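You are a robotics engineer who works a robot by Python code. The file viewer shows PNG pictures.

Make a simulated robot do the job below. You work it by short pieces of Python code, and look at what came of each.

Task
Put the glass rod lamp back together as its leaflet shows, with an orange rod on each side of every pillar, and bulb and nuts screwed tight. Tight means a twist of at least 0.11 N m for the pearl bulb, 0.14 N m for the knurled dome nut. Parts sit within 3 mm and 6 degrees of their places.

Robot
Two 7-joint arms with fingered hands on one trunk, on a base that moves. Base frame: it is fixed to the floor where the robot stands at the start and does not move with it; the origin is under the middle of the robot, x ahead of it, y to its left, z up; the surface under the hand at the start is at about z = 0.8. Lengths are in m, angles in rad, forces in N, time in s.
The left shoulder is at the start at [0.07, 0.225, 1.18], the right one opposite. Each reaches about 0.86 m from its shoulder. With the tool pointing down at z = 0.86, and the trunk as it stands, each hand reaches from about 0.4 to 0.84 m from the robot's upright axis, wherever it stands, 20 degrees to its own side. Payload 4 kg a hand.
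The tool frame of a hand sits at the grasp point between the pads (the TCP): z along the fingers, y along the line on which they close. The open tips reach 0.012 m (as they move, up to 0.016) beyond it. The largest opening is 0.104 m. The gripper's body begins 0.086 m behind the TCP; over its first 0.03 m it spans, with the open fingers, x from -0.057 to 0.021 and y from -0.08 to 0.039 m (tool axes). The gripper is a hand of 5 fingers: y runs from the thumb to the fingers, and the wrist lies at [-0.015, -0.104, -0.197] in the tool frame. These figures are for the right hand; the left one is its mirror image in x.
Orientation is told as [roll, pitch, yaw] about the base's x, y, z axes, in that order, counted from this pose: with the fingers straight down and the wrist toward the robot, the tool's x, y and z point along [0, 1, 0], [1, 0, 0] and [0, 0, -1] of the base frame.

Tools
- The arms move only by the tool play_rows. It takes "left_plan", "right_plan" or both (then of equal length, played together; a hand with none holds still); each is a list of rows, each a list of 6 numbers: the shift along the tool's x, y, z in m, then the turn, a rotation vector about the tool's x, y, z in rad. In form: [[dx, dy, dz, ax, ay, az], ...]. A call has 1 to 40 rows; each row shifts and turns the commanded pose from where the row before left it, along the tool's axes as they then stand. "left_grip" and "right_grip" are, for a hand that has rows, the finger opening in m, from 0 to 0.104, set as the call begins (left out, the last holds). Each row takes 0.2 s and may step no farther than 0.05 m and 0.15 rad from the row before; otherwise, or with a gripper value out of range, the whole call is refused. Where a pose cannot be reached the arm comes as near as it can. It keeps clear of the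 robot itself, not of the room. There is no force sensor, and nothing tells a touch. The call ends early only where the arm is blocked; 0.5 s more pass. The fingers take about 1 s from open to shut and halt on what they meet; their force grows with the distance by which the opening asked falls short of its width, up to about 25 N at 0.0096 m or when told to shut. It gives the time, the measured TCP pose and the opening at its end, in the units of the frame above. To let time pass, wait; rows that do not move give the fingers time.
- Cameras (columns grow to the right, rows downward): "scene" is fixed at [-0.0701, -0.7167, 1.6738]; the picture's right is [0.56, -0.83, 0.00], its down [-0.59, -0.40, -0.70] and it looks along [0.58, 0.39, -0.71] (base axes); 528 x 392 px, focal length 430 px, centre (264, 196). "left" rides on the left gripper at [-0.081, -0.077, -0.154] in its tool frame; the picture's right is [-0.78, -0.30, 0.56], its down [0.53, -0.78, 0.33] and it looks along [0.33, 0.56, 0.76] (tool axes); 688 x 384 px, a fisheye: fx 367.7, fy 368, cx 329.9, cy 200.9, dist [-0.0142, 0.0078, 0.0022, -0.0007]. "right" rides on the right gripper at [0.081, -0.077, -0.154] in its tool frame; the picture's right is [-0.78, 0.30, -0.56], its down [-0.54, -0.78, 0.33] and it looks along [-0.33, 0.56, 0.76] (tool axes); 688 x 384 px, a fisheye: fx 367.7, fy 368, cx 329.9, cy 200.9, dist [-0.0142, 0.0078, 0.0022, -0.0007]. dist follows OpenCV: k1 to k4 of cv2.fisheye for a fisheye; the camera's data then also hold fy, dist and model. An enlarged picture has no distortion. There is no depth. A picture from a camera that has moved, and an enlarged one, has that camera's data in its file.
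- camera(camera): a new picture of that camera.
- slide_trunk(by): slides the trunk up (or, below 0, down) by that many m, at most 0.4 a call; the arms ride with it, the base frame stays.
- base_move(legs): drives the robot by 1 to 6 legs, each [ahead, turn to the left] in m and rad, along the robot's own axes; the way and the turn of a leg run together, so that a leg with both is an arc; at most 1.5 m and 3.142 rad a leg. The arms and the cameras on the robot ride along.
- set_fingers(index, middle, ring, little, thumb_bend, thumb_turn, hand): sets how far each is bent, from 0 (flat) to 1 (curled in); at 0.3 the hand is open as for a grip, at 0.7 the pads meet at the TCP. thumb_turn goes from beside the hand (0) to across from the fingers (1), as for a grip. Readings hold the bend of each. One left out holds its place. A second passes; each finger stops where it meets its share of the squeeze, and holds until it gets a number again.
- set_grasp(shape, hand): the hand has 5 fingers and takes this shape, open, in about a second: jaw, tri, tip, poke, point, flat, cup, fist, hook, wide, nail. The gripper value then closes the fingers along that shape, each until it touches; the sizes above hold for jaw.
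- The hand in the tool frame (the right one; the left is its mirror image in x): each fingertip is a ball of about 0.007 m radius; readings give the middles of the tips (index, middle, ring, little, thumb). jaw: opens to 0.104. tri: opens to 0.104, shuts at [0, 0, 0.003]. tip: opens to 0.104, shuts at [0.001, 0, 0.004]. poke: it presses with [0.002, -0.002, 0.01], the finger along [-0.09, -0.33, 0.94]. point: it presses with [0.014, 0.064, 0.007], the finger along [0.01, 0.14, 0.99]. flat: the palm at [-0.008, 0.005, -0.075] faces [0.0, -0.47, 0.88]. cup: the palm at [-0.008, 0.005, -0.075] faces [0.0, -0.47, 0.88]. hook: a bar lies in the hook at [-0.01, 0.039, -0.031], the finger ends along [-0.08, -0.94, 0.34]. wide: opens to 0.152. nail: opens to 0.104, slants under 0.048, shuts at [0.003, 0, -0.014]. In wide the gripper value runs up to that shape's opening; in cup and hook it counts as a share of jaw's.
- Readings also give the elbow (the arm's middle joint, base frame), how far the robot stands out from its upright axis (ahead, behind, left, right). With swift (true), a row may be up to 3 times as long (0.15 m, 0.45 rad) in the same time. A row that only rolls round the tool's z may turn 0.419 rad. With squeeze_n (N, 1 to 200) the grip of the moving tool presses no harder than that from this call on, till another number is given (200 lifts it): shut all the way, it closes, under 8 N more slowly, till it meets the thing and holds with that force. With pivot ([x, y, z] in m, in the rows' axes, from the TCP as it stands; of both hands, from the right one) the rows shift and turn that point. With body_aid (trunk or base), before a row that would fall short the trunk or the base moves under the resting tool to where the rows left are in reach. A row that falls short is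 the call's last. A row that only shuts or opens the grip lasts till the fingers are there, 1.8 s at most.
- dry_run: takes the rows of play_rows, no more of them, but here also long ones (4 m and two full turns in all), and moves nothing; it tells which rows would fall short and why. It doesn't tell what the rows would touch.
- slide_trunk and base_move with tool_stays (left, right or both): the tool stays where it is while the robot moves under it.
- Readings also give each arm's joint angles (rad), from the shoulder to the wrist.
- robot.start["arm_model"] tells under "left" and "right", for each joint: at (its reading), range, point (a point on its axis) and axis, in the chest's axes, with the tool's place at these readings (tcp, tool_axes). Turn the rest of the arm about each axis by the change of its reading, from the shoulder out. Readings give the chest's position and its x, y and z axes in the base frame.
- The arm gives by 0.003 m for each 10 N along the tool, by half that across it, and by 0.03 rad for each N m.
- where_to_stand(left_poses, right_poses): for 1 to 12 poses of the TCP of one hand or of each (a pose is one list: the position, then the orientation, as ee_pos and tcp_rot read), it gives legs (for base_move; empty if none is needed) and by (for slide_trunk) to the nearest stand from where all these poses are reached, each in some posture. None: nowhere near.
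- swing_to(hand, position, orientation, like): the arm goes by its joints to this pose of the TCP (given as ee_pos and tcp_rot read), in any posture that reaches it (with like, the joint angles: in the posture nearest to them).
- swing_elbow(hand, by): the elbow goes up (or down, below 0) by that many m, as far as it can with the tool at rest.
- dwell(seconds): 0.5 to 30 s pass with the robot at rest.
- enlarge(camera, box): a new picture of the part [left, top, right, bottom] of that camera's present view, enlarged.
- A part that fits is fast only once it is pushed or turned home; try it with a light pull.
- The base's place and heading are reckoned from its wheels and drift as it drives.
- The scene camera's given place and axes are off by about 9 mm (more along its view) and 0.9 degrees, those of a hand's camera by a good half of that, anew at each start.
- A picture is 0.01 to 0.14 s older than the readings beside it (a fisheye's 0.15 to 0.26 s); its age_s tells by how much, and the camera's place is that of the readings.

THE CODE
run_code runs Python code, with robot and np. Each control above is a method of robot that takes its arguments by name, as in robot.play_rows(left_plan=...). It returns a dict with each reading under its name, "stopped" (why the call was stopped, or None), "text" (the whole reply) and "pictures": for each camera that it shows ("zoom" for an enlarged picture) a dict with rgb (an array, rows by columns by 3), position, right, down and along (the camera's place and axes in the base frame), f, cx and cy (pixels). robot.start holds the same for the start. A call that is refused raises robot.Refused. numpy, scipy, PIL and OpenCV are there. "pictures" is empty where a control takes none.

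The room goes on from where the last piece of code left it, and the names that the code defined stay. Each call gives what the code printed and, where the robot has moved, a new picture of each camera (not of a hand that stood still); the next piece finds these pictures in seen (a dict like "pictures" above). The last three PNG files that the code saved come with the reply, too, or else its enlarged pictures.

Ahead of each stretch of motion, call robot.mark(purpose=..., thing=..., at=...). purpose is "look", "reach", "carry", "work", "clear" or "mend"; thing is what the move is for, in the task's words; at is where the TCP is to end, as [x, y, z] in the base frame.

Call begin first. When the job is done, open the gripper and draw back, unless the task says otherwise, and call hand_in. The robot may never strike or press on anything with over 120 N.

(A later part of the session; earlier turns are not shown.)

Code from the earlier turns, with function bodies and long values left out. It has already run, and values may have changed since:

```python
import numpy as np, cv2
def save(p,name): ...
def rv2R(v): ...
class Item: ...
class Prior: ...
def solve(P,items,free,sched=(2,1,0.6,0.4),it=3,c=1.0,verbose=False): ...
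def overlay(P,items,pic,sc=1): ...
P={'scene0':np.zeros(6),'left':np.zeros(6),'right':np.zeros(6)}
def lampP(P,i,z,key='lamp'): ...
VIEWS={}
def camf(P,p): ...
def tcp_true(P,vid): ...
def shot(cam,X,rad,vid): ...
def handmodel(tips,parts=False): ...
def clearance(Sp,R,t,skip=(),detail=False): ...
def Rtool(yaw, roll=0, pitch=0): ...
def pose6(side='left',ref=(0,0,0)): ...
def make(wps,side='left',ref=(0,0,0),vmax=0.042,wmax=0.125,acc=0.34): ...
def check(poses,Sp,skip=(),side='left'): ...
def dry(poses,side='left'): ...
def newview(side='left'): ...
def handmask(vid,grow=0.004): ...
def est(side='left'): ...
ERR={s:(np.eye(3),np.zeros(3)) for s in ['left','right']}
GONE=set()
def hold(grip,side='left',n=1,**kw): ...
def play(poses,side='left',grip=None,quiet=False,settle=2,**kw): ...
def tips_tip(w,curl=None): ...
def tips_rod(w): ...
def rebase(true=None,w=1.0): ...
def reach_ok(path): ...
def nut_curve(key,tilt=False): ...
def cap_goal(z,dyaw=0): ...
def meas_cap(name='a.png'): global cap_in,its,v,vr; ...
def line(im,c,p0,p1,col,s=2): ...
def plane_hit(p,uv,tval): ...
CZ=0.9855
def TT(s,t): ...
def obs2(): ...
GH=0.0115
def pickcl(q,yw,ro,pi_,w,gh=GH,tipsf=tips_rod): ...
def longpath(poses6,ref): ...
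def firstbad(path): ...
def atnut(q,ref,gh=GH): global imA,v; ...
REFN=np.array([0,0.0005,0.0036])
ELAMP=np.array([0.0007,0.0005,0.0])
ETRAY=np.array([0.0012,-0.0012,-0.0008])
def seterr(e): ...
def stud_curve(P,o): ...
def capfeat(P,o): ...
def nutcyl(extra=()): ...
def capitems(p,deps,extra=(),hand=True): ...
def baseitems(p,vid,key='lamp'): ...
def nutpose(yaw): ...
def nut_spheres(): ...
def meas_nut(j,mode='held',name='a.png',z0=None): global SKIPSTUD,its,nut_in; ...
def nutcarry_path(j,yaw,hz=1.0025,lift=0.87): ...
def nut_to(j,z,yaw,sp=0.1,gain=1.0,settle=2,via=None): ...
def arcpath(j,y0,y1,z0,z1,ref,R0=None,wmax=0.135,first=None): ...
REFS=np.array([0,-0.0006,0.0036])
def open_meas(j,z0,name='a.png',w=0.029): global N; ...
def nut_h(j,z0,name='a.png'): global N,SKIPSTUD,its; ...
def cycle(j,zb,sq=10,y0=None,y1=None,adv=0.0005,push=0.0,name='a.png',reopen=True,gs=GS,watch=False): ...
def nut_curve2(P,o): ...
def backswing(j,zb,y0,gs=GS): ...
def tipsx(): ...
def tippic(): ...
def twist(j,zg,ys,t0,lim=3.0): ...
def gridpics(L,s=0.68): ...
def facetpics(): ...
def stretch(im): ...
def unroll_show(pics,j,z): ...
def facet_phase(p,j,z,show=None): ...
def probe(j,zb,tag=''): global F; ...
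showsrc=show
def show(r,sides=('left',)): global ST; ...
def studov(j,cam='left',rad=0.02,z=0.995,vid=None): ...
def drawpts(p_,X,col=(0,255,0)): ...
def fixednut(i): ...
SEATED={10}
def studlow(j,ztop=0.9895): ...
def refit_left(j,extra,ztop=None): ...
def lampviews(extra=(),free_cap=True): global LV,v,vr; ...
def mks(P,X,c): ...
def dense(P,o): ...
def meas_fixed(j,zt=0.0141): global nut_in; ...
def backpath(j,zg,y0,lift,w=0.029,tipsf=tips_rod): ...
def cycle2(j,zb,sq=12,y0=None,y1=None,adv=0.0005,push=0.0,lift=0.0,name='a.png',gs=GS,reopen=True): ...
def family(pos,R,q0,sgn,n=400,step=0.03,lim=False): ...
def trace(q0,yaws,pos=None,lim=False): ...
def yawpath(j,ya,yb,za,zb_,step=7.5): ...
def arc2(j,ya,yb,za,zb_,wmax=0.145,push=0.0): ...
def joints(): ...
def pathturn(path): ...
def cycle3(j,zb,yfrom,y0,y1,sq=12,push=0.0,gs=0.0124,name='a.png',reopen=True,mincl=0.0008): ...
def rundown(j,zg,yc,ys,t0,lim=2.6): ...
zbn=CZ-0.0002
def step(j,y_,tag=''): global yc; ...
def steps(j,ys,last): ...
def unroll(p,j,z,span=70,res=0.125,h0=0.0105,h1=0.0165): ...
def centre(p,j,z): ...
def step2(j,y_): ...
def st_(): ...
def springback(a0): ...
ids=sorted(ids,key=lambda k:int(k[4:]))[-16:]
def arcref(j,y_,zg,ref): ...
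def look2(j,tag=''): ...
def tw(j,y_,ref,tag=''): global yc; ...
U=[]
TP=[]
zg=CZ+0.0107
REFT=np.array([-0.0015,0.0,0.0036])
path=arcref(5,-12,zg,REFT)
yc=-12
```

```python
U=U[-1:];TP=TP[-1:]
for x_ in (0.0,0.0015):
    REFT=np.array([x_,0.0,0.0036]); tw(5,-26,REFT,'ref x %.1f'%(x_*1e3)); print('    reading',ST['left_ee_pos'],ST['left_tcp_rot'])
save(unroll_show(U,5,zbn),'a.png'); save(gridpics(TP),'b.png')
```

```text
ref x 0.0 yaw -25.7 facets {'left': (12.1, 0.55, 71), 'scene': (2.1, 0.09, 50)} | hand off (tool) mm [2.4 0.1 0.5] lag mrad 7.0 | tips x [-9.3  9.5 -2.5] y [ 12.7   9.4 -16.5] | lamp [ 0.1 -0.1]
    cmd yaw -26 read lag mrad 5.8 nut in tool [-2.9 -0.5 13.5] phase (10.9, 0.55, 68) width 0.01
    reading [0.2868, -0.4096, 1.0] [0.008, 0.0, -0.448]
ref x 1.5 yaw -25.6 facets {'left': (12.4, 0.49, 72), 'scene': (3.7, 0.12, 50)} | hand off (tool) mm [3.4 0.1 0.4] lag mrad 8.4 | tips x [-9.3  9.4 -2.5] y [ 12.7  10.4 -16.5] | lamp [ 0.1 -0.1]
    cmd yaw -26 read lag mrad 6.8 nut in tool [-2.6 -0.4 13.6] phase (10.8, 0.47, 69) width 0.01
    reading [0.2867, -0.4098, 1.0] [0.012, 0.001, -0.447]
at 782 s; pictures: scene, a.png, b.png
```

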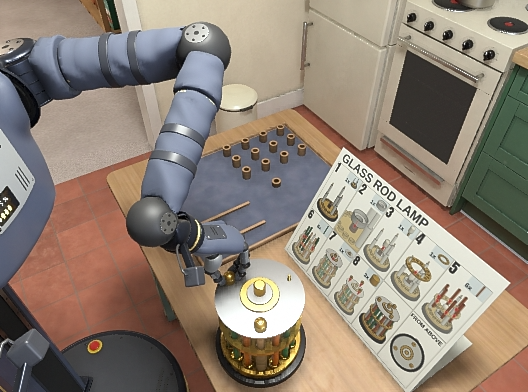

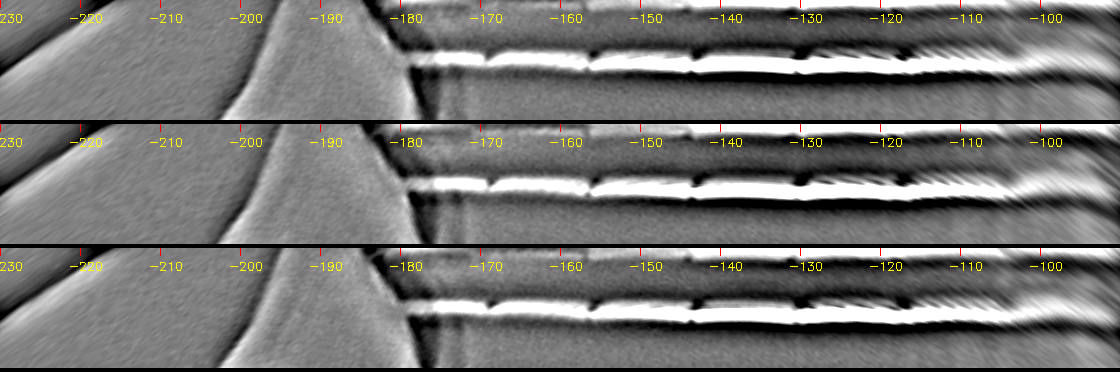

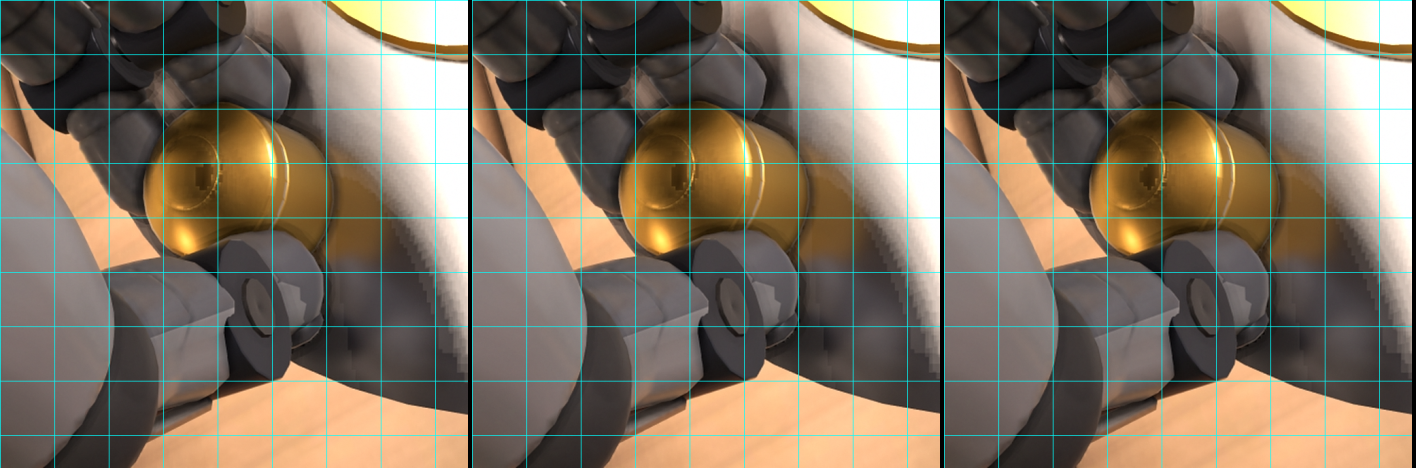

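```python
robot.mark(purpose='clear',thing='second dome nut',at=[0.287,-0.412,1.05])
play(arcref(5,-26,CZ+0.0125,REFS),grip=0.029,settle=3,quiet=True); print(tipsx(),ST['left_ee_pos'],ST['left_tcp_rot'])
zb=nut_h(5,zbn); SEATED.add(5); obs2()
for nm,tf in (('tri',tips_rod),('tip',tips_tip)):
  for yw in (-20,-25,-30,-35,-40):
    for ro in (-15,-20,-25):
        print(nm,yw,ro,pickcl('C',yw,ro,0,0.030,tipsf=tf))
```

```text
[[ -8.3  20.9   3.7]
 [  8.9  21.5   2.1]
 [ -0.3 -22.9   3. ]] [0.2848, -0.4128, 1.0032] [0.004, 0.001, -0.452]
nut 5 over cap -0.44 {'scene': (67, -0.44), 'left': (56, -0.45)} fits [0.17 0.28 0.26] lamp [ 0.1 -0.1] cap [-0.6 -0.5 -0.2]
tri -20 -15 [('leaf', -11.9), ('floor', 1.9), ('rim', 2.6)]
tri -20 -20 [('floor', 1.2), ('leaf', 3.1), ('rim', 3.2)]
tri -20 -25 [('floor', 0.5), ('rim', 3.8), ('nutC', 5.0)]
tri -25 -15 [('leaf', -6.0), ('rim', 1.1), ('floor', 1.9)]
tri -25 -20 [('floor', 1.2), ('rim', 1.7), ('nutC', 5.0)]
tri -25 -25 [('floor', 0.5), ('rim', 2.4), ('nutC', 5.0)]
tri -30 -15 [('rim', -0.2), ('leaf', 1.5), ('floor', 1.9)]
tri -30 -20 [('rim', 0.5), ('floor', 1.2), ('nutC', 5.0)]
tri -30 -25 [('floor', 0.5), ('rim', 1.2), ('nutC', 5.0)]
tri -35 -15 [('rim', -1.1), ('floor', 1.9), ('nutC', 5.0)]
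tri -35 -20 [('rim', -0.4), ('floor', 1.2), ('nutC', 5.0)]
tri -35 -25 [('rim', 0.3), ('floor', 0.5), ('nutC', 5.0)]
tri -40 -15 [('rim', -1.6), ('floor', 1.9), ('nutC', 5.0)]
tri -40 -20 [('rim', -0.9), ('floor', 1.2), ('nutC', 5.0)]
tri -40 -25 [('rim', -0.1), ('floor', 0.5), ('nutC', 5.0)]
tip -20 -15 [('leaf', -11.9), ('nutC', 4.0), ('floor', 4.1)]
tip -20 -20 [('leaf', 3.1), ('nutC', 4.0), ('floor', 4.1)]
tip -20 -25 [('nutC', 4.0), ('floor', 4.1), ('rim', 7.0)]
tip -25 -15 [('leaf', -6.0), ('nutC', 4.0), ('floor', 4.1)]
tip -25 -20 [('nutC', 4.0), ('floor', 4.1), ('rim', 7.6)]
tip -25 -25 [('nutC', 4.0), ('floor', 4.1), ('rim', 7.6)]
tip -30 -15 [('leaf', 1.5), ('nutC', 4.0), ('floor', 4.1)]
tip -30 -20 [('nutC', 4.0), ('floor', 4.1), ('rim', 5.8)]
tip -30 -25 [('nutC', 4.0), ('floor', 4.1), ('rim', 5.7)]
tip -35 -15 [('rim', 3.9), ('nutC', 4.0), ('floor', 4.1)]
tip -35 -20 [('rim', 3.9), ('nutC', 4.0), ('floor', 4.1)]
tip -35 -25 [('rim', 3.9), ('nutC', 4.0), ('floor', 4.1)]
tip -40 -15 [('rim', 2.1), ('nutC', 4.0), ('floor', 4.1)]
tip -40 -20 [('rim', 2.1), ('nutC', 4.0), ('floor', 4.1)]
tip -40 -25 [('rim', 2.1), ('nutC', 4.0), ('floor', 4.1)]
at 784 s; pictures: scene, left, a.png
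```

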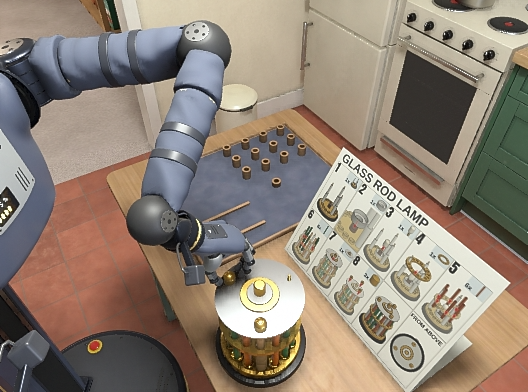

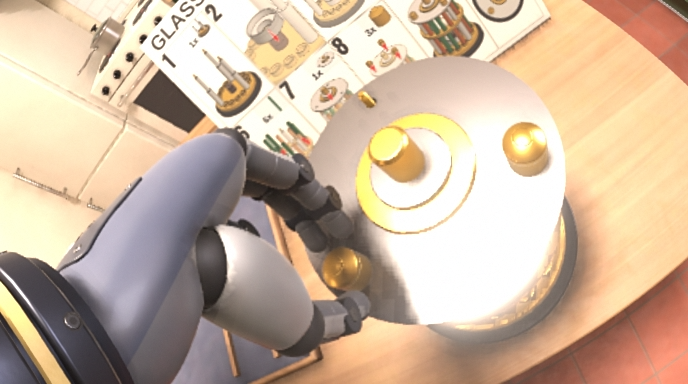

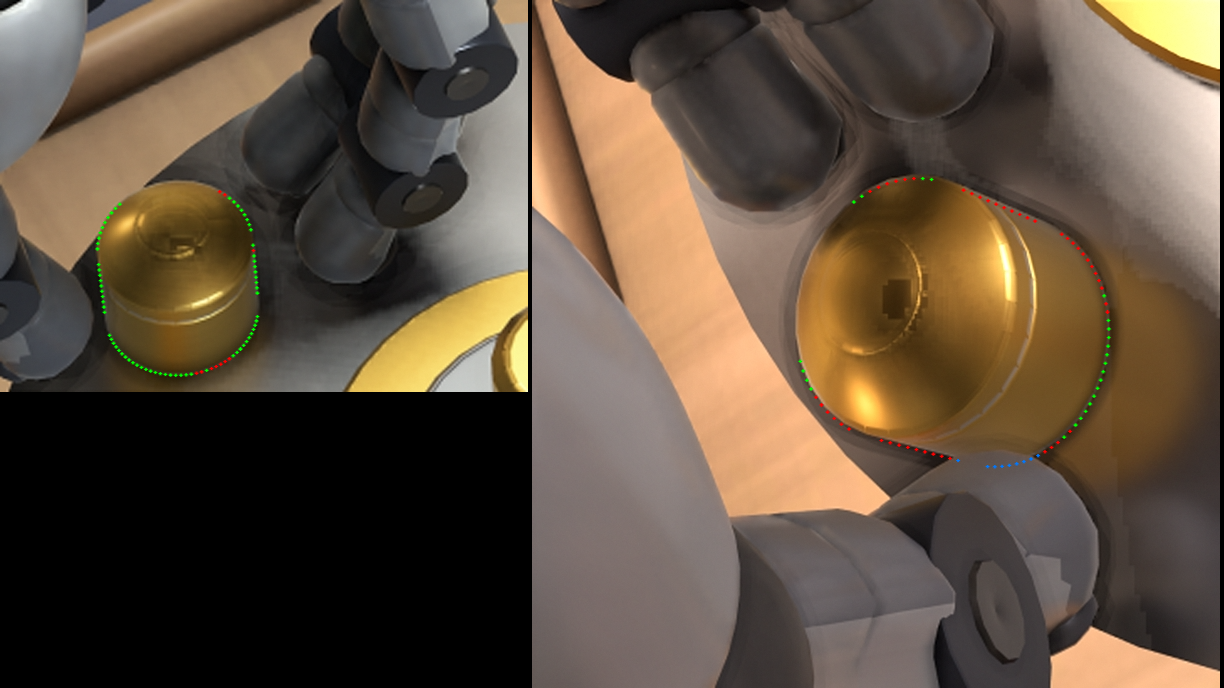

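```python
nx=P['nutC']; yw,ro=-29,-23; seterr(ETRAY); obs2()
for yw_,ro_ in ((-27,-23),(-29,-23),(-30,-25),(-32,-22)):
    R=Rtool(yw_,ro_,0); t=np.r_[nx,0.8055+GH]-R@REFN; print(yw_,ro_,clearance(handmodel(tips_tip(0.031)),R,t,detail=True))
R=Rtool(yw,ro,0); print('tool z',R[:,2])
p=pose6(ref=REFN); up=np.r_[p[0]+0.012,p[1]+0.012,1.065,p[3],0,0]
path1=make([((p[0],p[1],1.035,p[3],0,0),0.015,0.7),(up,0,0.7)],ref=REFN); check(path1,handmodel(tips_rod(0.029)),skip=('stud5',)); print(clearance(handmodel(tips_rod(0.104)),*path1[-1],detail=True))
tgt=np.r_[nx,0.8055+GH]; pre=tgt+[0,0,0.014]; app=pre+[0,0.03,0.06]
W=[((p[0],p[1],1.035,p[3],0,0),0.015,0.7),(up,0.0,0.7),((0.48,-0.33,1.03,yw,-12,0),0.08,1),((*app,yw,ro,0),0.04,1),((*pre,yw,ro,0),0,0.4)]
path=make(W,ref=REFN); print([(float(round(c_[0]*1e3)),c_[1]) for c_ in (clearance(handmodel(tips_tip(0.031)),*q_) for q_ in path)])
r=dry(path+[(R,tgt-R@REFN)])
```

```text
-27 -23 [('floor', np.float64(4.1), [0.0, 23.0, 4.0]), ('nutC', np.float64(4.5), [0.0, 23.0, 4.0]), ('rim', np.float64(6.8), [0.0, 23.0, 4.0]), ('leaf', np.float64(23.3), [-86.0, -86.0, -168.0])]
-29 -23 [('floor', np.float64(4.1), [0.0, 23.0, 4.0]), ('nutC', np.float64(4.5), [0.0, 23.0, 4.0]), ('rim', np.float64(6.0), [0.0, 23.0, 4.0]), ('leaf', np.float64(26.3), [-86.0, -86.0, -168.0])]
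-30 -25 [('floor', np.float64(4.1), [0.0, 23.0, 4.0]), ('nutC', np.float64(4.5), [0.0, 23.0, 4.0]), ('rim', np.float64(5.7), [0.0, 23.0, 4.0]), ('leaf', np.float64(34.5), [-86.0, -86.0, -168.0])]
-32 -22 [('floor', np.float64(4.1), [0.0, 23.0, 4.0]), ('nutC', np.float64(4.5), [0.0, 23.0, 4.0]), ('rim', np.float64(4.9), [0.0, 23.0, 4.0]), ('leaf', np.float64(27.6), [-86.0, -86.0, -168.0])]
tool z [-0.1894 -0.3417 -0.9205]
rows 5 min clearance mm 7.0 lampbody row 0
[('knob', np.float64(65.2), [-8.0, 59.0, 4.0]), ('stud5', np.float64(68.8), [0.0, -60.0, 3.0]), ('lampbody', np.float64(72.1), [-8.0, 59.0, 4.0]), ('stud0', np.float64(85.9), [-8.0, 59.0, 4.0])]
[(8.0, 'stud5'), (22.0, 'stud5'), (37.0, 'stud5'), (54.0, 'stud5'), (53.0, 'stud5'), (65.0, 'stud5'), (79.0, 'lampbody'), (100.0, 'lampbody'), (125.0, 'lampbody'), (126.0, 'leaf'), (92.0, 'leaf'), (62.0, 'leaf'), (45.0, 'leaf'), (56.0, 'leaf'), (67.0, 'leaf'), (73.0, 'leaf'), (63.0, 'nutC'), (42.0, 'nutC'), (23.0, 'nutC'), (12.0, 'nutC'), (7.0, 'nutC')]
every row is in reach
left fingertips at the last pose, as now bent (base frame): [[0.76, -0.432, 0.821], [0.769, -0.418, 0.815], [0.762, -0.371, 0.863], [0.767, -0.359, 0.864], [0.725, -0.403, 0.819]]
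at 784 s; pictures: scene
```

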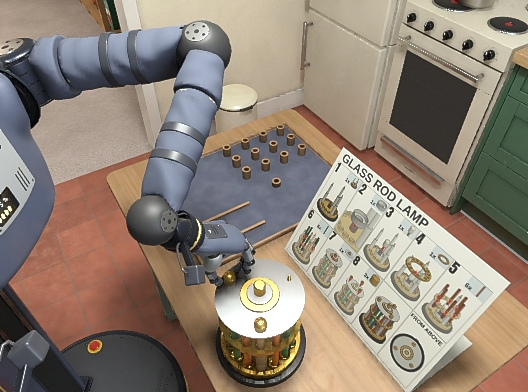

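```python
play(path1,settle=0,quiet=True)
robot.mark(purpose='reach',thing='third dome nut',at=[float(nx[0]),float(nx[1]),0.82])
r=robot.set_grasp(shape='tip',hand='left'); show(r); print(r['left_fingertips'])
W=[((0.48,-0.33,1.04,yw,-12,0),0.08,1),((*app,yw,ro,0),0.04,1),((*pre,yw,ro,0),0,0.4)]
path=make(W,ref=REFN); c=check(path,handmodel(tips_tip(0.031))); assert c>0.005 and reach_ok(path) and abs(pathturn(path))<15
check(path[:6],handmodel(tips_tip(0.104)))
play(path,grip=0.031,settle=3); print(np.array(ST['left_fingertips'])*1e3)
```

```text
left pos [0.2993, -0.4026, 1.0692] rot deg [  0.2   0.1 -25.9] width 0.0973 clock 786.4 stopped None
[[-0.0017, 0.0566, 0.0028], [0.0098, -0.0029, -0.0429], [0.0248, -0.007, -0.0555], [0.0358, -0.0074, -0.0618], [0.0, -0.0577, 0.0015]]
rows 17 min clearance mm 7.4 nutC row 16
rows 6 min clearance mm 63.5 stud5 row 1
left pos [0.7464, -0.4124, 0.8369] rot deg [-23.   -0.1 -28.8] width 0.0297 clock 790.6 stopped None
  read-plan mm [-0.7  2.3  2.6] mrad [-1.  -0.6  3.1]
[[  0.   22.3   4.4]
 [  7.6  -2.6 -46.4]
 [ 25.4  -6.3 -54.4]
 [ 36.   -8.  -60.9]
 [  0.5 -23.3   3. ]]
at 791 s; pictures: scene, left
```

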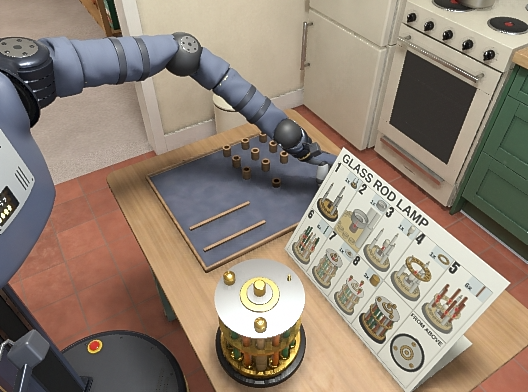

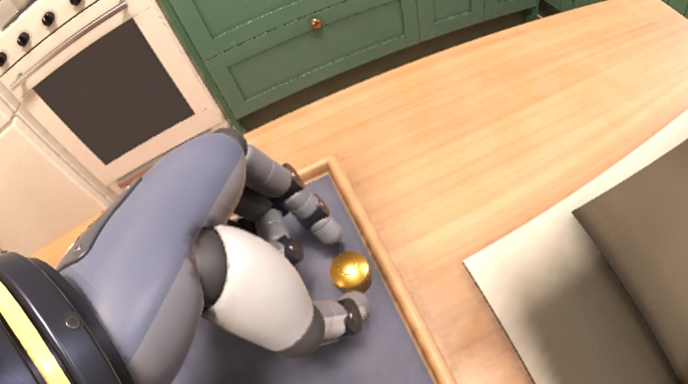

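```python
v=newview(); X=np.r_[P['nutC'],0.816]; pa=shot('left',X,0.035,v)
R,t=tcp_true(P,v); P['nutC0']=P['nutC'].copy()
I=Item(pa,camf,nut_curve('nutC'),['nutC'],mask=handmask(v,0.0015)); best=None
for d_ in [(a_,b_) for a_ in (-2,-1,0,1,2) for b_ in (-2,-1,0,1,2)]:
    P['nutC']=P['nutC0']+np.array(d_)*0.0015
    try: m=solve(P,[I],['nutC'],sched=(1.5,0.8,0.4),it=2)[1]
    except Exception: continue
    good=int((abs(I.res(P))<0.15*I.ppm).sum())
    if best is None or good>best[0]: best=(good,m,P['nutC'].copy())
P['nutC']=best[2]; I.assoc(P,0.5); print(best,(P['nutC']-P['nutC0'])*1e3)
e=np.r_[P['nutC'],0.8055+GH]-(t+R@REFN); print('to go: world',(e*1e3).round(1),'tool',(R.T@e*1e3).round(1))
save(overlay(P,[I],pa),'a.png')
```

```text
(62, np.float64(0.41022832366662), array([ 0.7472, -0.4159])) [0.3953 0.2256]
to go: world [ -0.1  -3.1 -16. ] tool [ 3.7  1.4 15.8]
at 791 s; pictures: a.png
```

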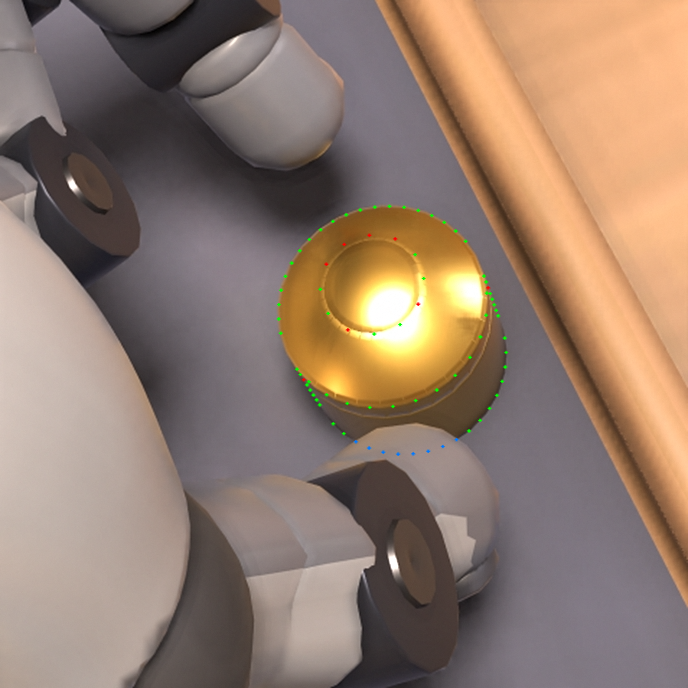

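```python
REFC=np.array([0.0002,0.0,0.0036]); rebase(tcp_true(P,v),0.8); obs2(); nx=P['nutC']
path=make([((*nx,0.8055+GH+0.009,yw,ro,0),0.004,0.2),((*nx,0.8055+GH,yw,ro,0),0,0.2)],ref=REFC); check(path,handmodel(tips_tip(0.030)))
play(path,settle=3)
def seeC():
    global v
    v=newview(); pa=shot('left',np.r_[P['nutC'],0.816],0.035,v); R,t=tcp_true(P,v); c0=P['nutC'].copy()
    I=Item(pa,camf,nut_curve('nutC'),['nutC'],mask=handmask(v,0.0015)); best=None
    for d_ in [(a_,b_) for a_ in (-1,0,1) for b_ in (-1,0,1)]:
        P['nutC']=c0+np.array(d_)*0.0015
        try: m=solve(P,[I],['nutC'],sched=(1.5,0.8,0.4),it=2)[1]
        except Exception: continue
        good=int((abs(I.res(P))<0.15*I.ppm).sum())
        if best is None or good>best[0]: best=(good,m,P['nutC'].copy())
    P['nutC']=best[2]; I.assoc(P,0.5); e=np.r_[P['nutC'],0.8055+GH]-(t+R@REFC); print(best,(P['nutC']-c0)*1e3,'to go: world',(e*1e3).round(1),'tool',(R.T@e*1e3).round(1)); save(overlay(P,[I],pa),'a.png'); return e
e=seeC()
```

```text
true-cmd mm [1.7 1.8 0.3] mrad [-1.8  1.2  2.1]
rows 3 min clearance mm 4.2 floor row 2
left pos [0.7485, -0.4154, 0.8202] rot deg [-23.   -0.2 -28.8] width 0.0297 clock 791.9 stopped None
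  read-plan mm [ 0.7 -0.6 -0.2] mrad [-2.  -2.3  3.1]
(56, np.float64(0.5505630937841784), array([ 0.7465, -0.4137])) [-0.769   2.2415] to go: world [-1.8  0.9 -0.3] tool [ 0.1 -2.1  0.3]
at 792 s; pictures: scene, left, a.png
```

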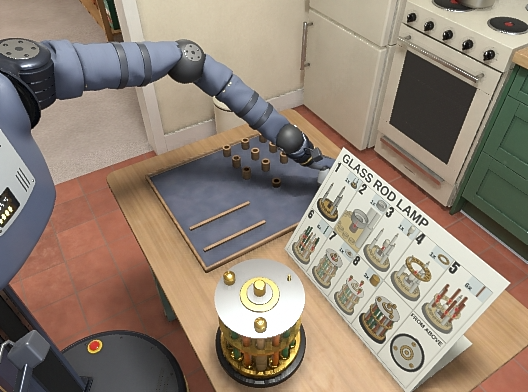

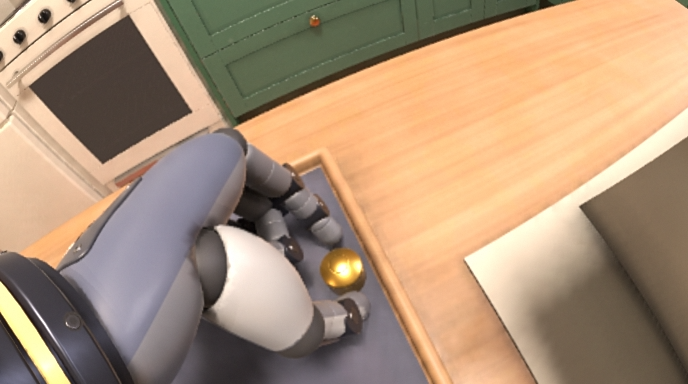

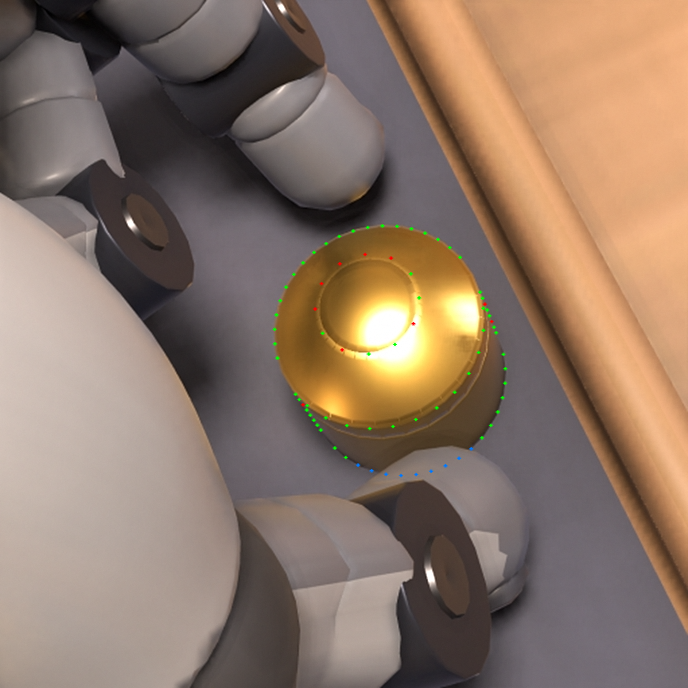

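```python
R,t=est(); play([(R,t+R@np.array([0,-0.0015,0]))],grip=0.0,squeeze_n=10,settle=7); print(np.array(ST['left_fingertips'])*1e3)
v=newview(); R,t=tcp_true(P,v); pa=shot('left',t+R@REFC,0.035,v)
P['hnut']=np.r_[P['nutC'],0.8055,0,0]; h0=P['hnut'].copy(); I=Item(pa,camf,nut_curve('hnut',True),['hnut'],mask=handmask(v,0.001)); best=None
pri=[Prior(lambda P:(P['hnut']-h0)/[0.003,0.003,0.0007,0.06,0.06],['hnut'])]
for d_ in [(a_,b_) for a_ in (-1,0,1) for b_ in (-1,0,1)]:
    P['hnut']=h0+np.r_[d_,0,0,0]*0.0015
    try: m=solve(P,[I]+pri,['hnut'],sched=(1.5,0.8,0.4),it=2)[1]
    except Exception: continue
    good=int((abs(I.res(P))<0.15*I.ppm).sum())
    if best is None or good>best[0]: best=(good,m,P['hnut'].copy())
P['hnut']=w=best[2]; I.assoc(P,0.5); z=rv2R([w[3],w[4],0])[:,2]; nut_in=(R.T@(w[:3]-t),R.T@z); print(best,np.degrees(z[:2]),nut_in,'grip centre',(nut_in[0]+nut_in[1]*GH)*1e3); save(overlay(P,[I],pa),'a.png')
```

```text
left pos [0.7471, -0.4142, 0.8203] rot deg [-23.   -0.1 -28.8] width 0.0175 clock 793.9 stopped None
  read-plan mm [ 0.6 -0.1 -0.1] mrad [-1.  -0.6  3.1]
[[ -0.8  14.1   4. ]
 [  7.7  -3.2 -56.2]
 [ 25.1  -8.6 -63.8]
 [ 35.5  -7.3 -68.5]
 [  0.1 -16.9   3.4]]
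(49, np.float64(0.6962433812515874), array([ 0.7454, -0.4141,  0.8077, -0.0078, -0.033 ])) [-1.8891  0.444 ] (array([ 0.0037, -0.001 ,  0.0122]), array([-0.4003, -0.0316, -0.9159])) grip centre [-0.9028 -1.4     1.6418]
at 794 s; pictures: scene, left, a.png
```

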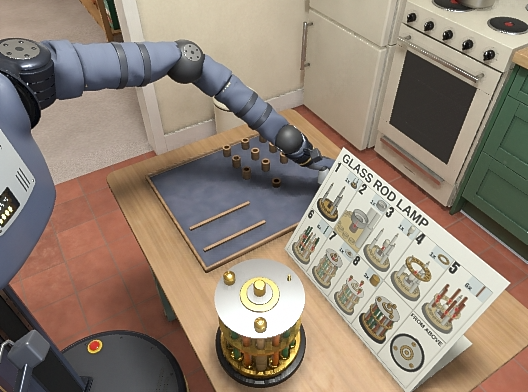

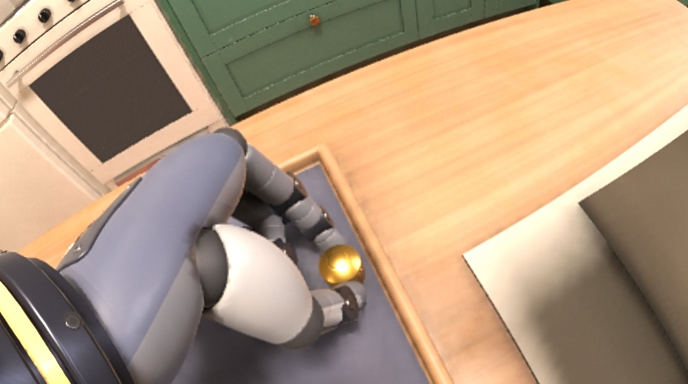

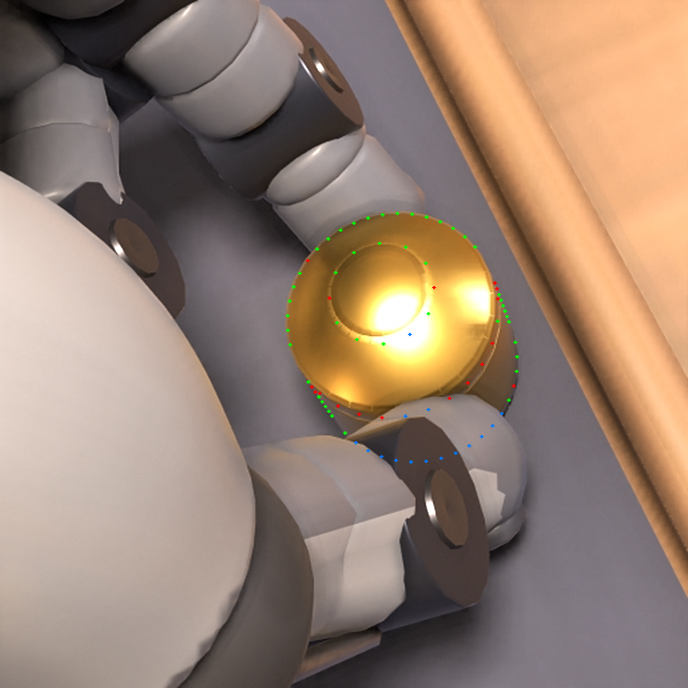

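```python
GONE.add('nutC'); obs2(); j=0; s=lampP(P,0,0)[:2]; TCL=np.array(ST['left_fingertips'])
Sp=np.vstack([handmodel(TCL),nut_spheres()])
for y_ in (-60,-45,-30,-15,0):
    o=nutpose(y_); R=Rtool(*o); t=np.r_[s,CZ+0.0035]-R@nut_in[0]; print(y_,np.round(o,1),[(a_,float(b_)) for a_,b_,_ in clearance(handmodel(TCL),R,t,skip=('stud0',),detail=True)],[(a_,float(b_)) for a_,b_,_ in clearance(handmodel(tips_tip(0.028)),R,t,skip=('stud0',),detail=True)][:2])
YP=-40; o=nutpose(YP); p=pose6(ref=nut_in[0]); off=ERR['left'][1]-ELAMP
W=[((p[0]-0.002,p[1]+0.012,0.85,*p[3:]),0.02,0.6),((0.70,-0.33,0.96,*p[3:]),0.07,1),((0.47,-0.37,1.055,*(0.3*p[3:]+0.7*o)),0.07,1),((*(s+off[:2]),1.045,*o),0.025,1),((*(np.r_[s,1.0035]+off),*o),0,0.4)]
path=make(W,ref=nut_in[0]); print([(float(round(c_[0]*1e3)),c_[1]) for c_ in (clearance(Sp,*q_,skip=('floor',)) for q_ in path)]); print(reach_ok(path),pathturn(path),off)
```

```text
-60 [-59.6 -23.6  -2. ] [('lampbody', 5.3), ('knob', 30.8), ('stud5', 67.1), ('stud10', 87.5)] [('lampbody', 4.8), ('knob', 29.5)]
-45 [-44.6 -23.6  -2. ] [('lampbody', 5.3), ('knob', 24.6), ('stud5', 64.6), ('stud10', 82.8)] [('lampbody', 5.0), ('knob', 22.4)]
-30 [-29.6 -23.6  -2. ] [('lampbody', 5.3), ('knob', 18.9), ('stud5', 63.8), ('stud10', 76.5)] [('lampbody', 4.8), ('knob', 16.6)]
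-15 [-14.6 -23.6  -2. ] [('lampbody', 5.3), ('knob', 14.4), ('stud5', 65.1), ('stud10', 71.1)] [('lampbody', 4.8), ('knob', 12.3)]
0 [  0.4 -23.6  -2. ] [('lampbody', 5.3), ('knob', 12.9), ('stud5', 62.8), ('stud10', 67.1)] [('lampbody', 5.0), ('knob', 11.2)]
[(11.0, 'rim'), (31.0, 'rim'), (50.0, 'rim'), (69.0, 'leaf'), (90.0, 'leaf'), (99.0, 'leaf'), (86.0, 'leaf'), (74.0, 'leaf'), (67.0, 'leaf'), (81.0, 'leaf'), (107.0, 'leaf'), (131.0, 'leaf'), (121.0, 'lampbody'), (94.0, 'lampbody'), (72.0, 'lampbody'), (62.0, 'lampbody'), (50.0, 'stud0'), (37.0, 'stud0'), (18.0, 'stud0'), (7.0, 'stud0')]
True -11.36874766104928 [0.0007 0.0009 0.0003]
at 794 s; pictures: scene
```

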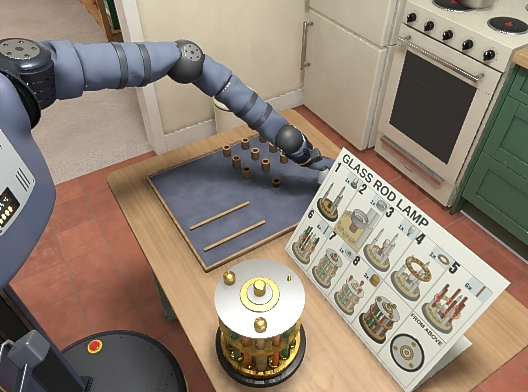

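```python
robot.mark(purpose='carry',thing='third dome nut',at=[float(s[0]),float(s[1]),1.002])
play(path,settle=3); print(tipsx())
STUDZ=None; N=meas_nut(0); save(LV['im'](),'b.png'); print(nut_in,((P[v]-P['left'])*1e3).round(1))
```

```text
left pos [0.3504, -0.5039, 1.0141] rot deg [-23.5   1.9 -40.2] width 0.0175 clock 798.6 stopped None
  read-plan mm [-2.8 -2.5 -2.3] mrad [2.3 1.2 3.7]
[[ -0.8  14.1   4. ]
 [  8.1  -1.6 -59.2]
 [  0.1 -16.9   3.4]]
fits [0.15 0.29 0.18] 0.71 [65, 67] 103 | over cap 15.55 off [-2.1 -0.4] tilt [ 2.8 -1.4] | in tool [ 3.9 -1.  12.9] | lamp [ 0.  -0.1] cap [-0.6 -0.5]
(array([ 0.0039, -0.001 ,  0.0129]), array([-0.3878,  0.0177, -0.9216])) [ 0.7 -0.6 -0.   0.5 -0.2 -0. ]
at 799 s; pictures: scene, left, a.png, b.png
```

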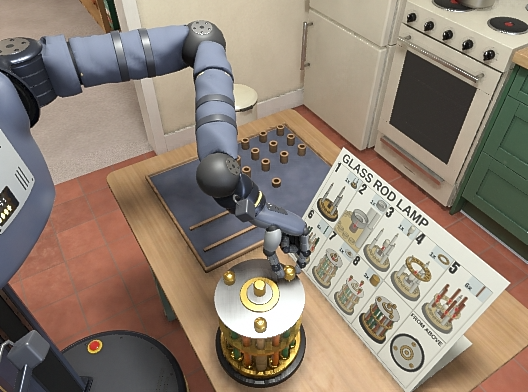

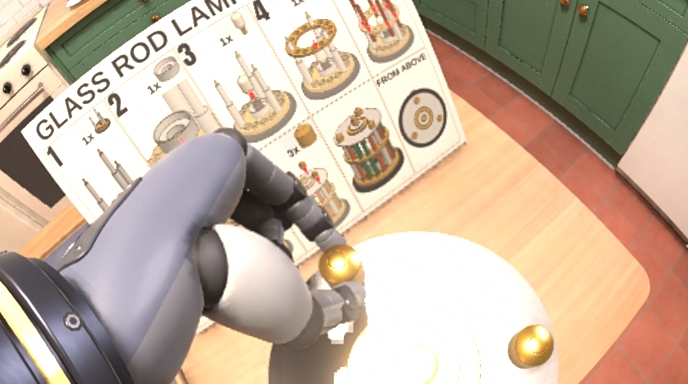

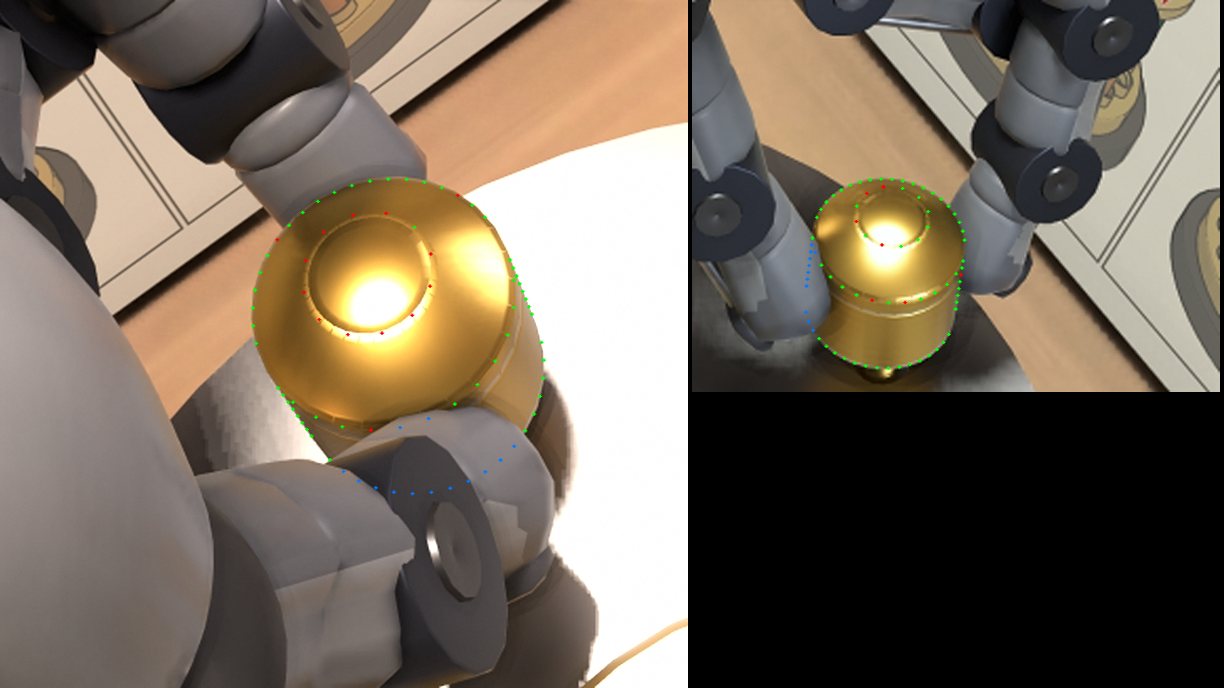

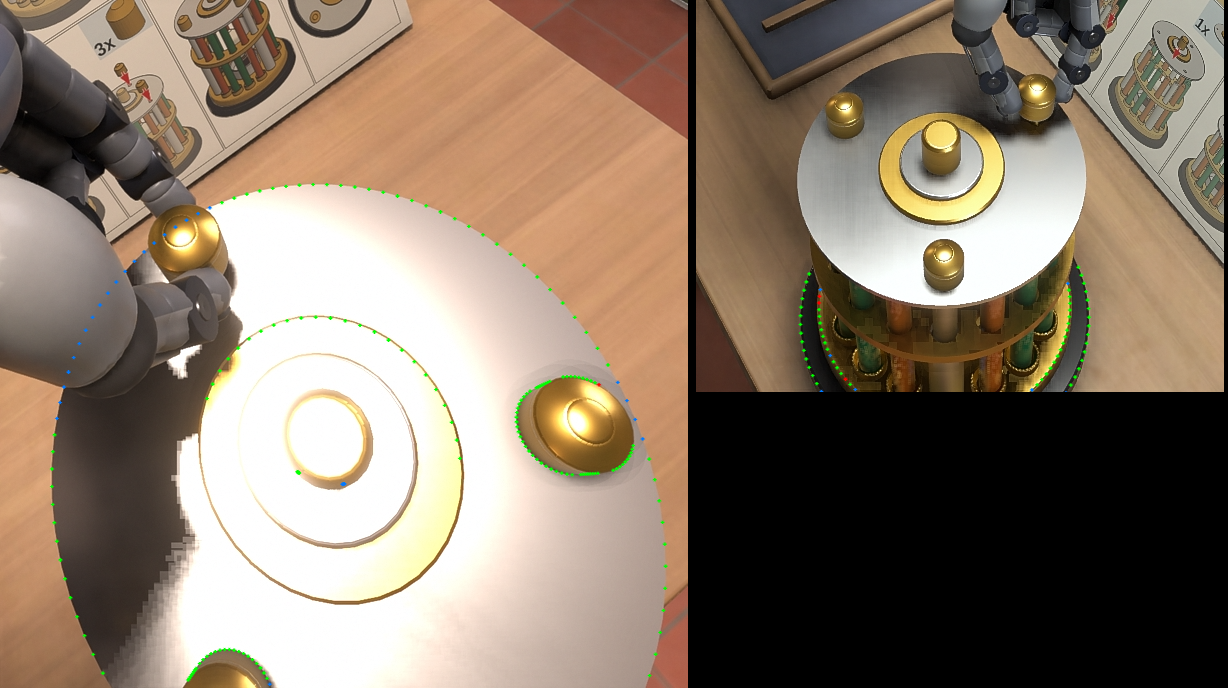

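```python
rebase(tcp_true(P,v),0.9); nut_to(0,0.9988,YP,settle=3)
N=meas_nut(0); print(nut_in)
p_,X=studov(0,'scene',rad=0.02,z=0.997); save(drawpts(p_,X),'b.png')
```

```text
true-cmd mm [-1.2  0.9 -1.2] mrad [1.6 2.7 6.4]
fits [0.17 0.28 0.17] 0.63 [64, 68] 109 | over cap 15.70 off [ 2.1 -0.5] tilt [ 0.1 -0.1] | in tool [ 3.9 -1.1 12.7] | lamp [ 0.  -0.1] cap [-0.6 -0.5]
(array([ 0.0039, -0.0011,  0.0127]), array([-0.3916,  0.0226, -0.9199]))
at 800 s; pictures: scene, left, a.png, b.png
```

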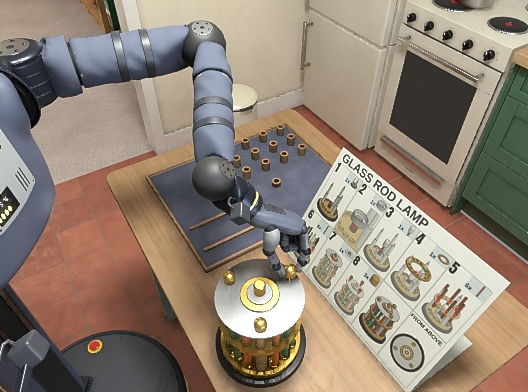

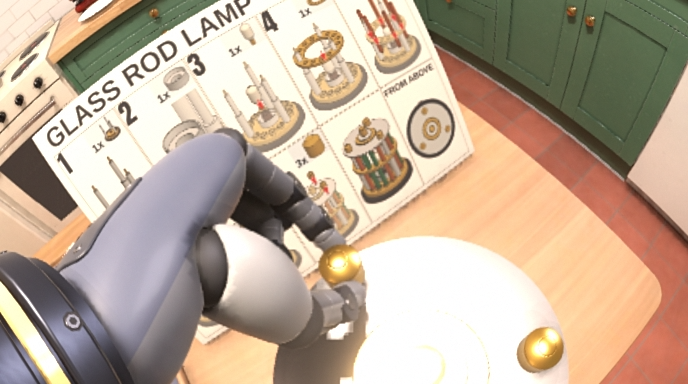

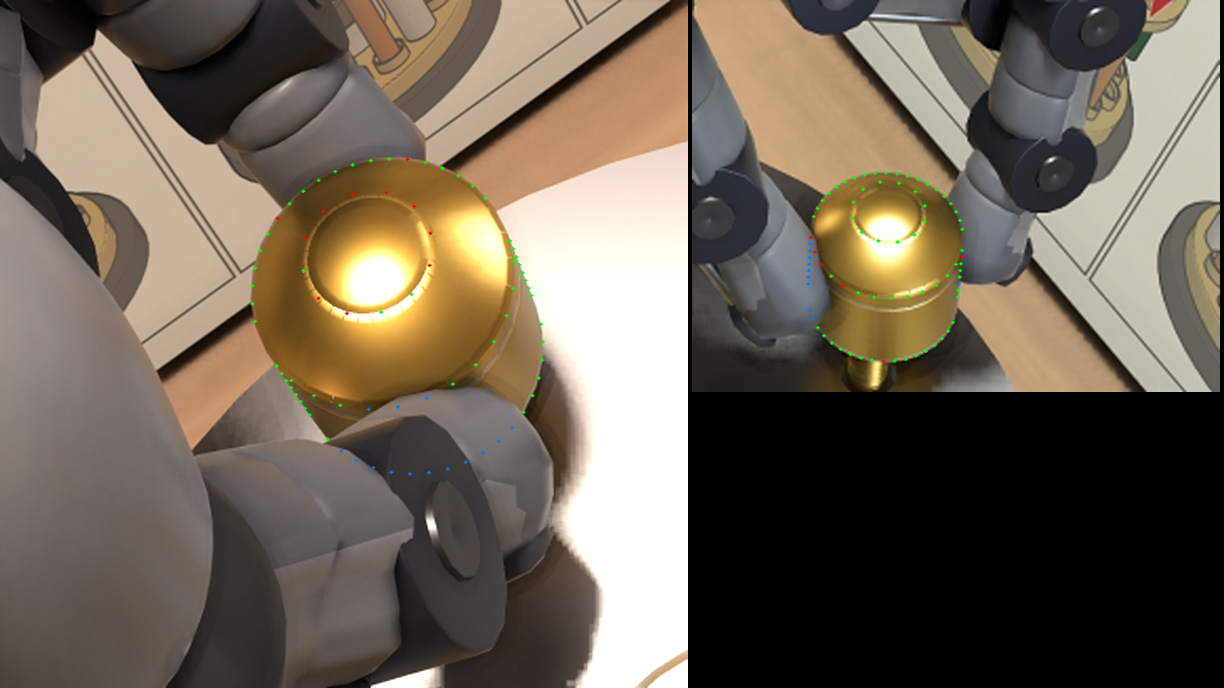

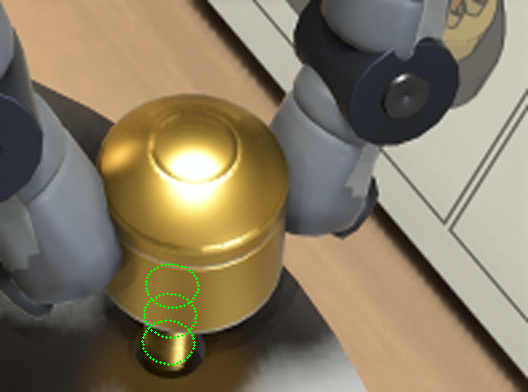

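```python
rebase(tcp_true(P,v),1.0); nut_to(0,0.9990,YP,gain=0.75,settle=3,sp=0.08)
N=meas_nut(0)
```

```text
true-cmd mm [1.4 0.7 1.2] mrad [-2.5  4.6  4.5]
fits [0.21 0.28 0.19] 0.67 [64, 67] 100 | over cap 12.05 off [-0.1 -0.6] tilt [ 0.2 -0.2] | in tool [ 3.9 -1.  12.8] | lamp [ 0.  -0.1] cap [-0.6 -0.5]
at 801 s; pictures: scene, left, a.png
```

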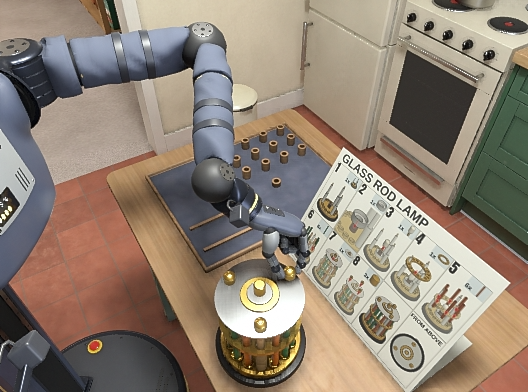

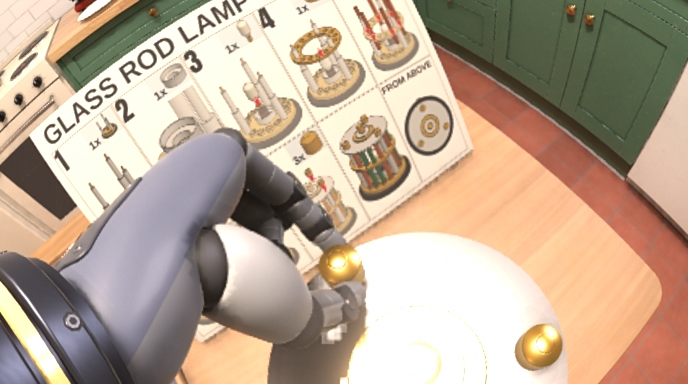

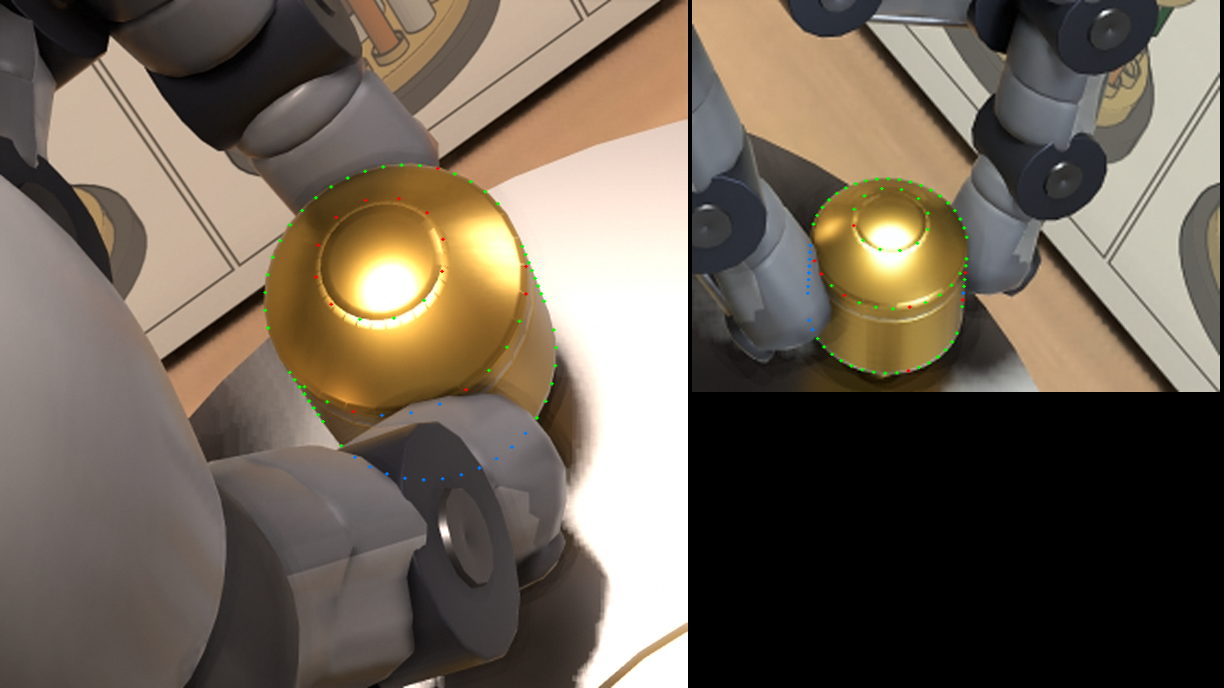

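```python
rebase(tcp_true(P,v),1.0); nut_to(0,0.9890,YP,gain=0.3,settle=3,sp=0.06); print(tipsx())
N=meas_nut(0)
```

```text
true-cmd mm [ 0.7 -0.2 -0.4] mrad [1.  6.6 3.1]
[[ -0.8  14.1   4. ]
 [  8.1  -1.6 -59.2]
 [  0.1 -16.9   3.4]]
fits [0.14 0.29 0.18] 0.74 [66, 68, 29] 122 | over cap 4.89 off [-0.2  0.2] tilt [0.1 0.5] | in tool [ 3.7 -1.  12.8] | lamp [ 0.  -0.1] cap [-0.6 -0.5]
at 803 s; pictures: scene, left, a.png
```

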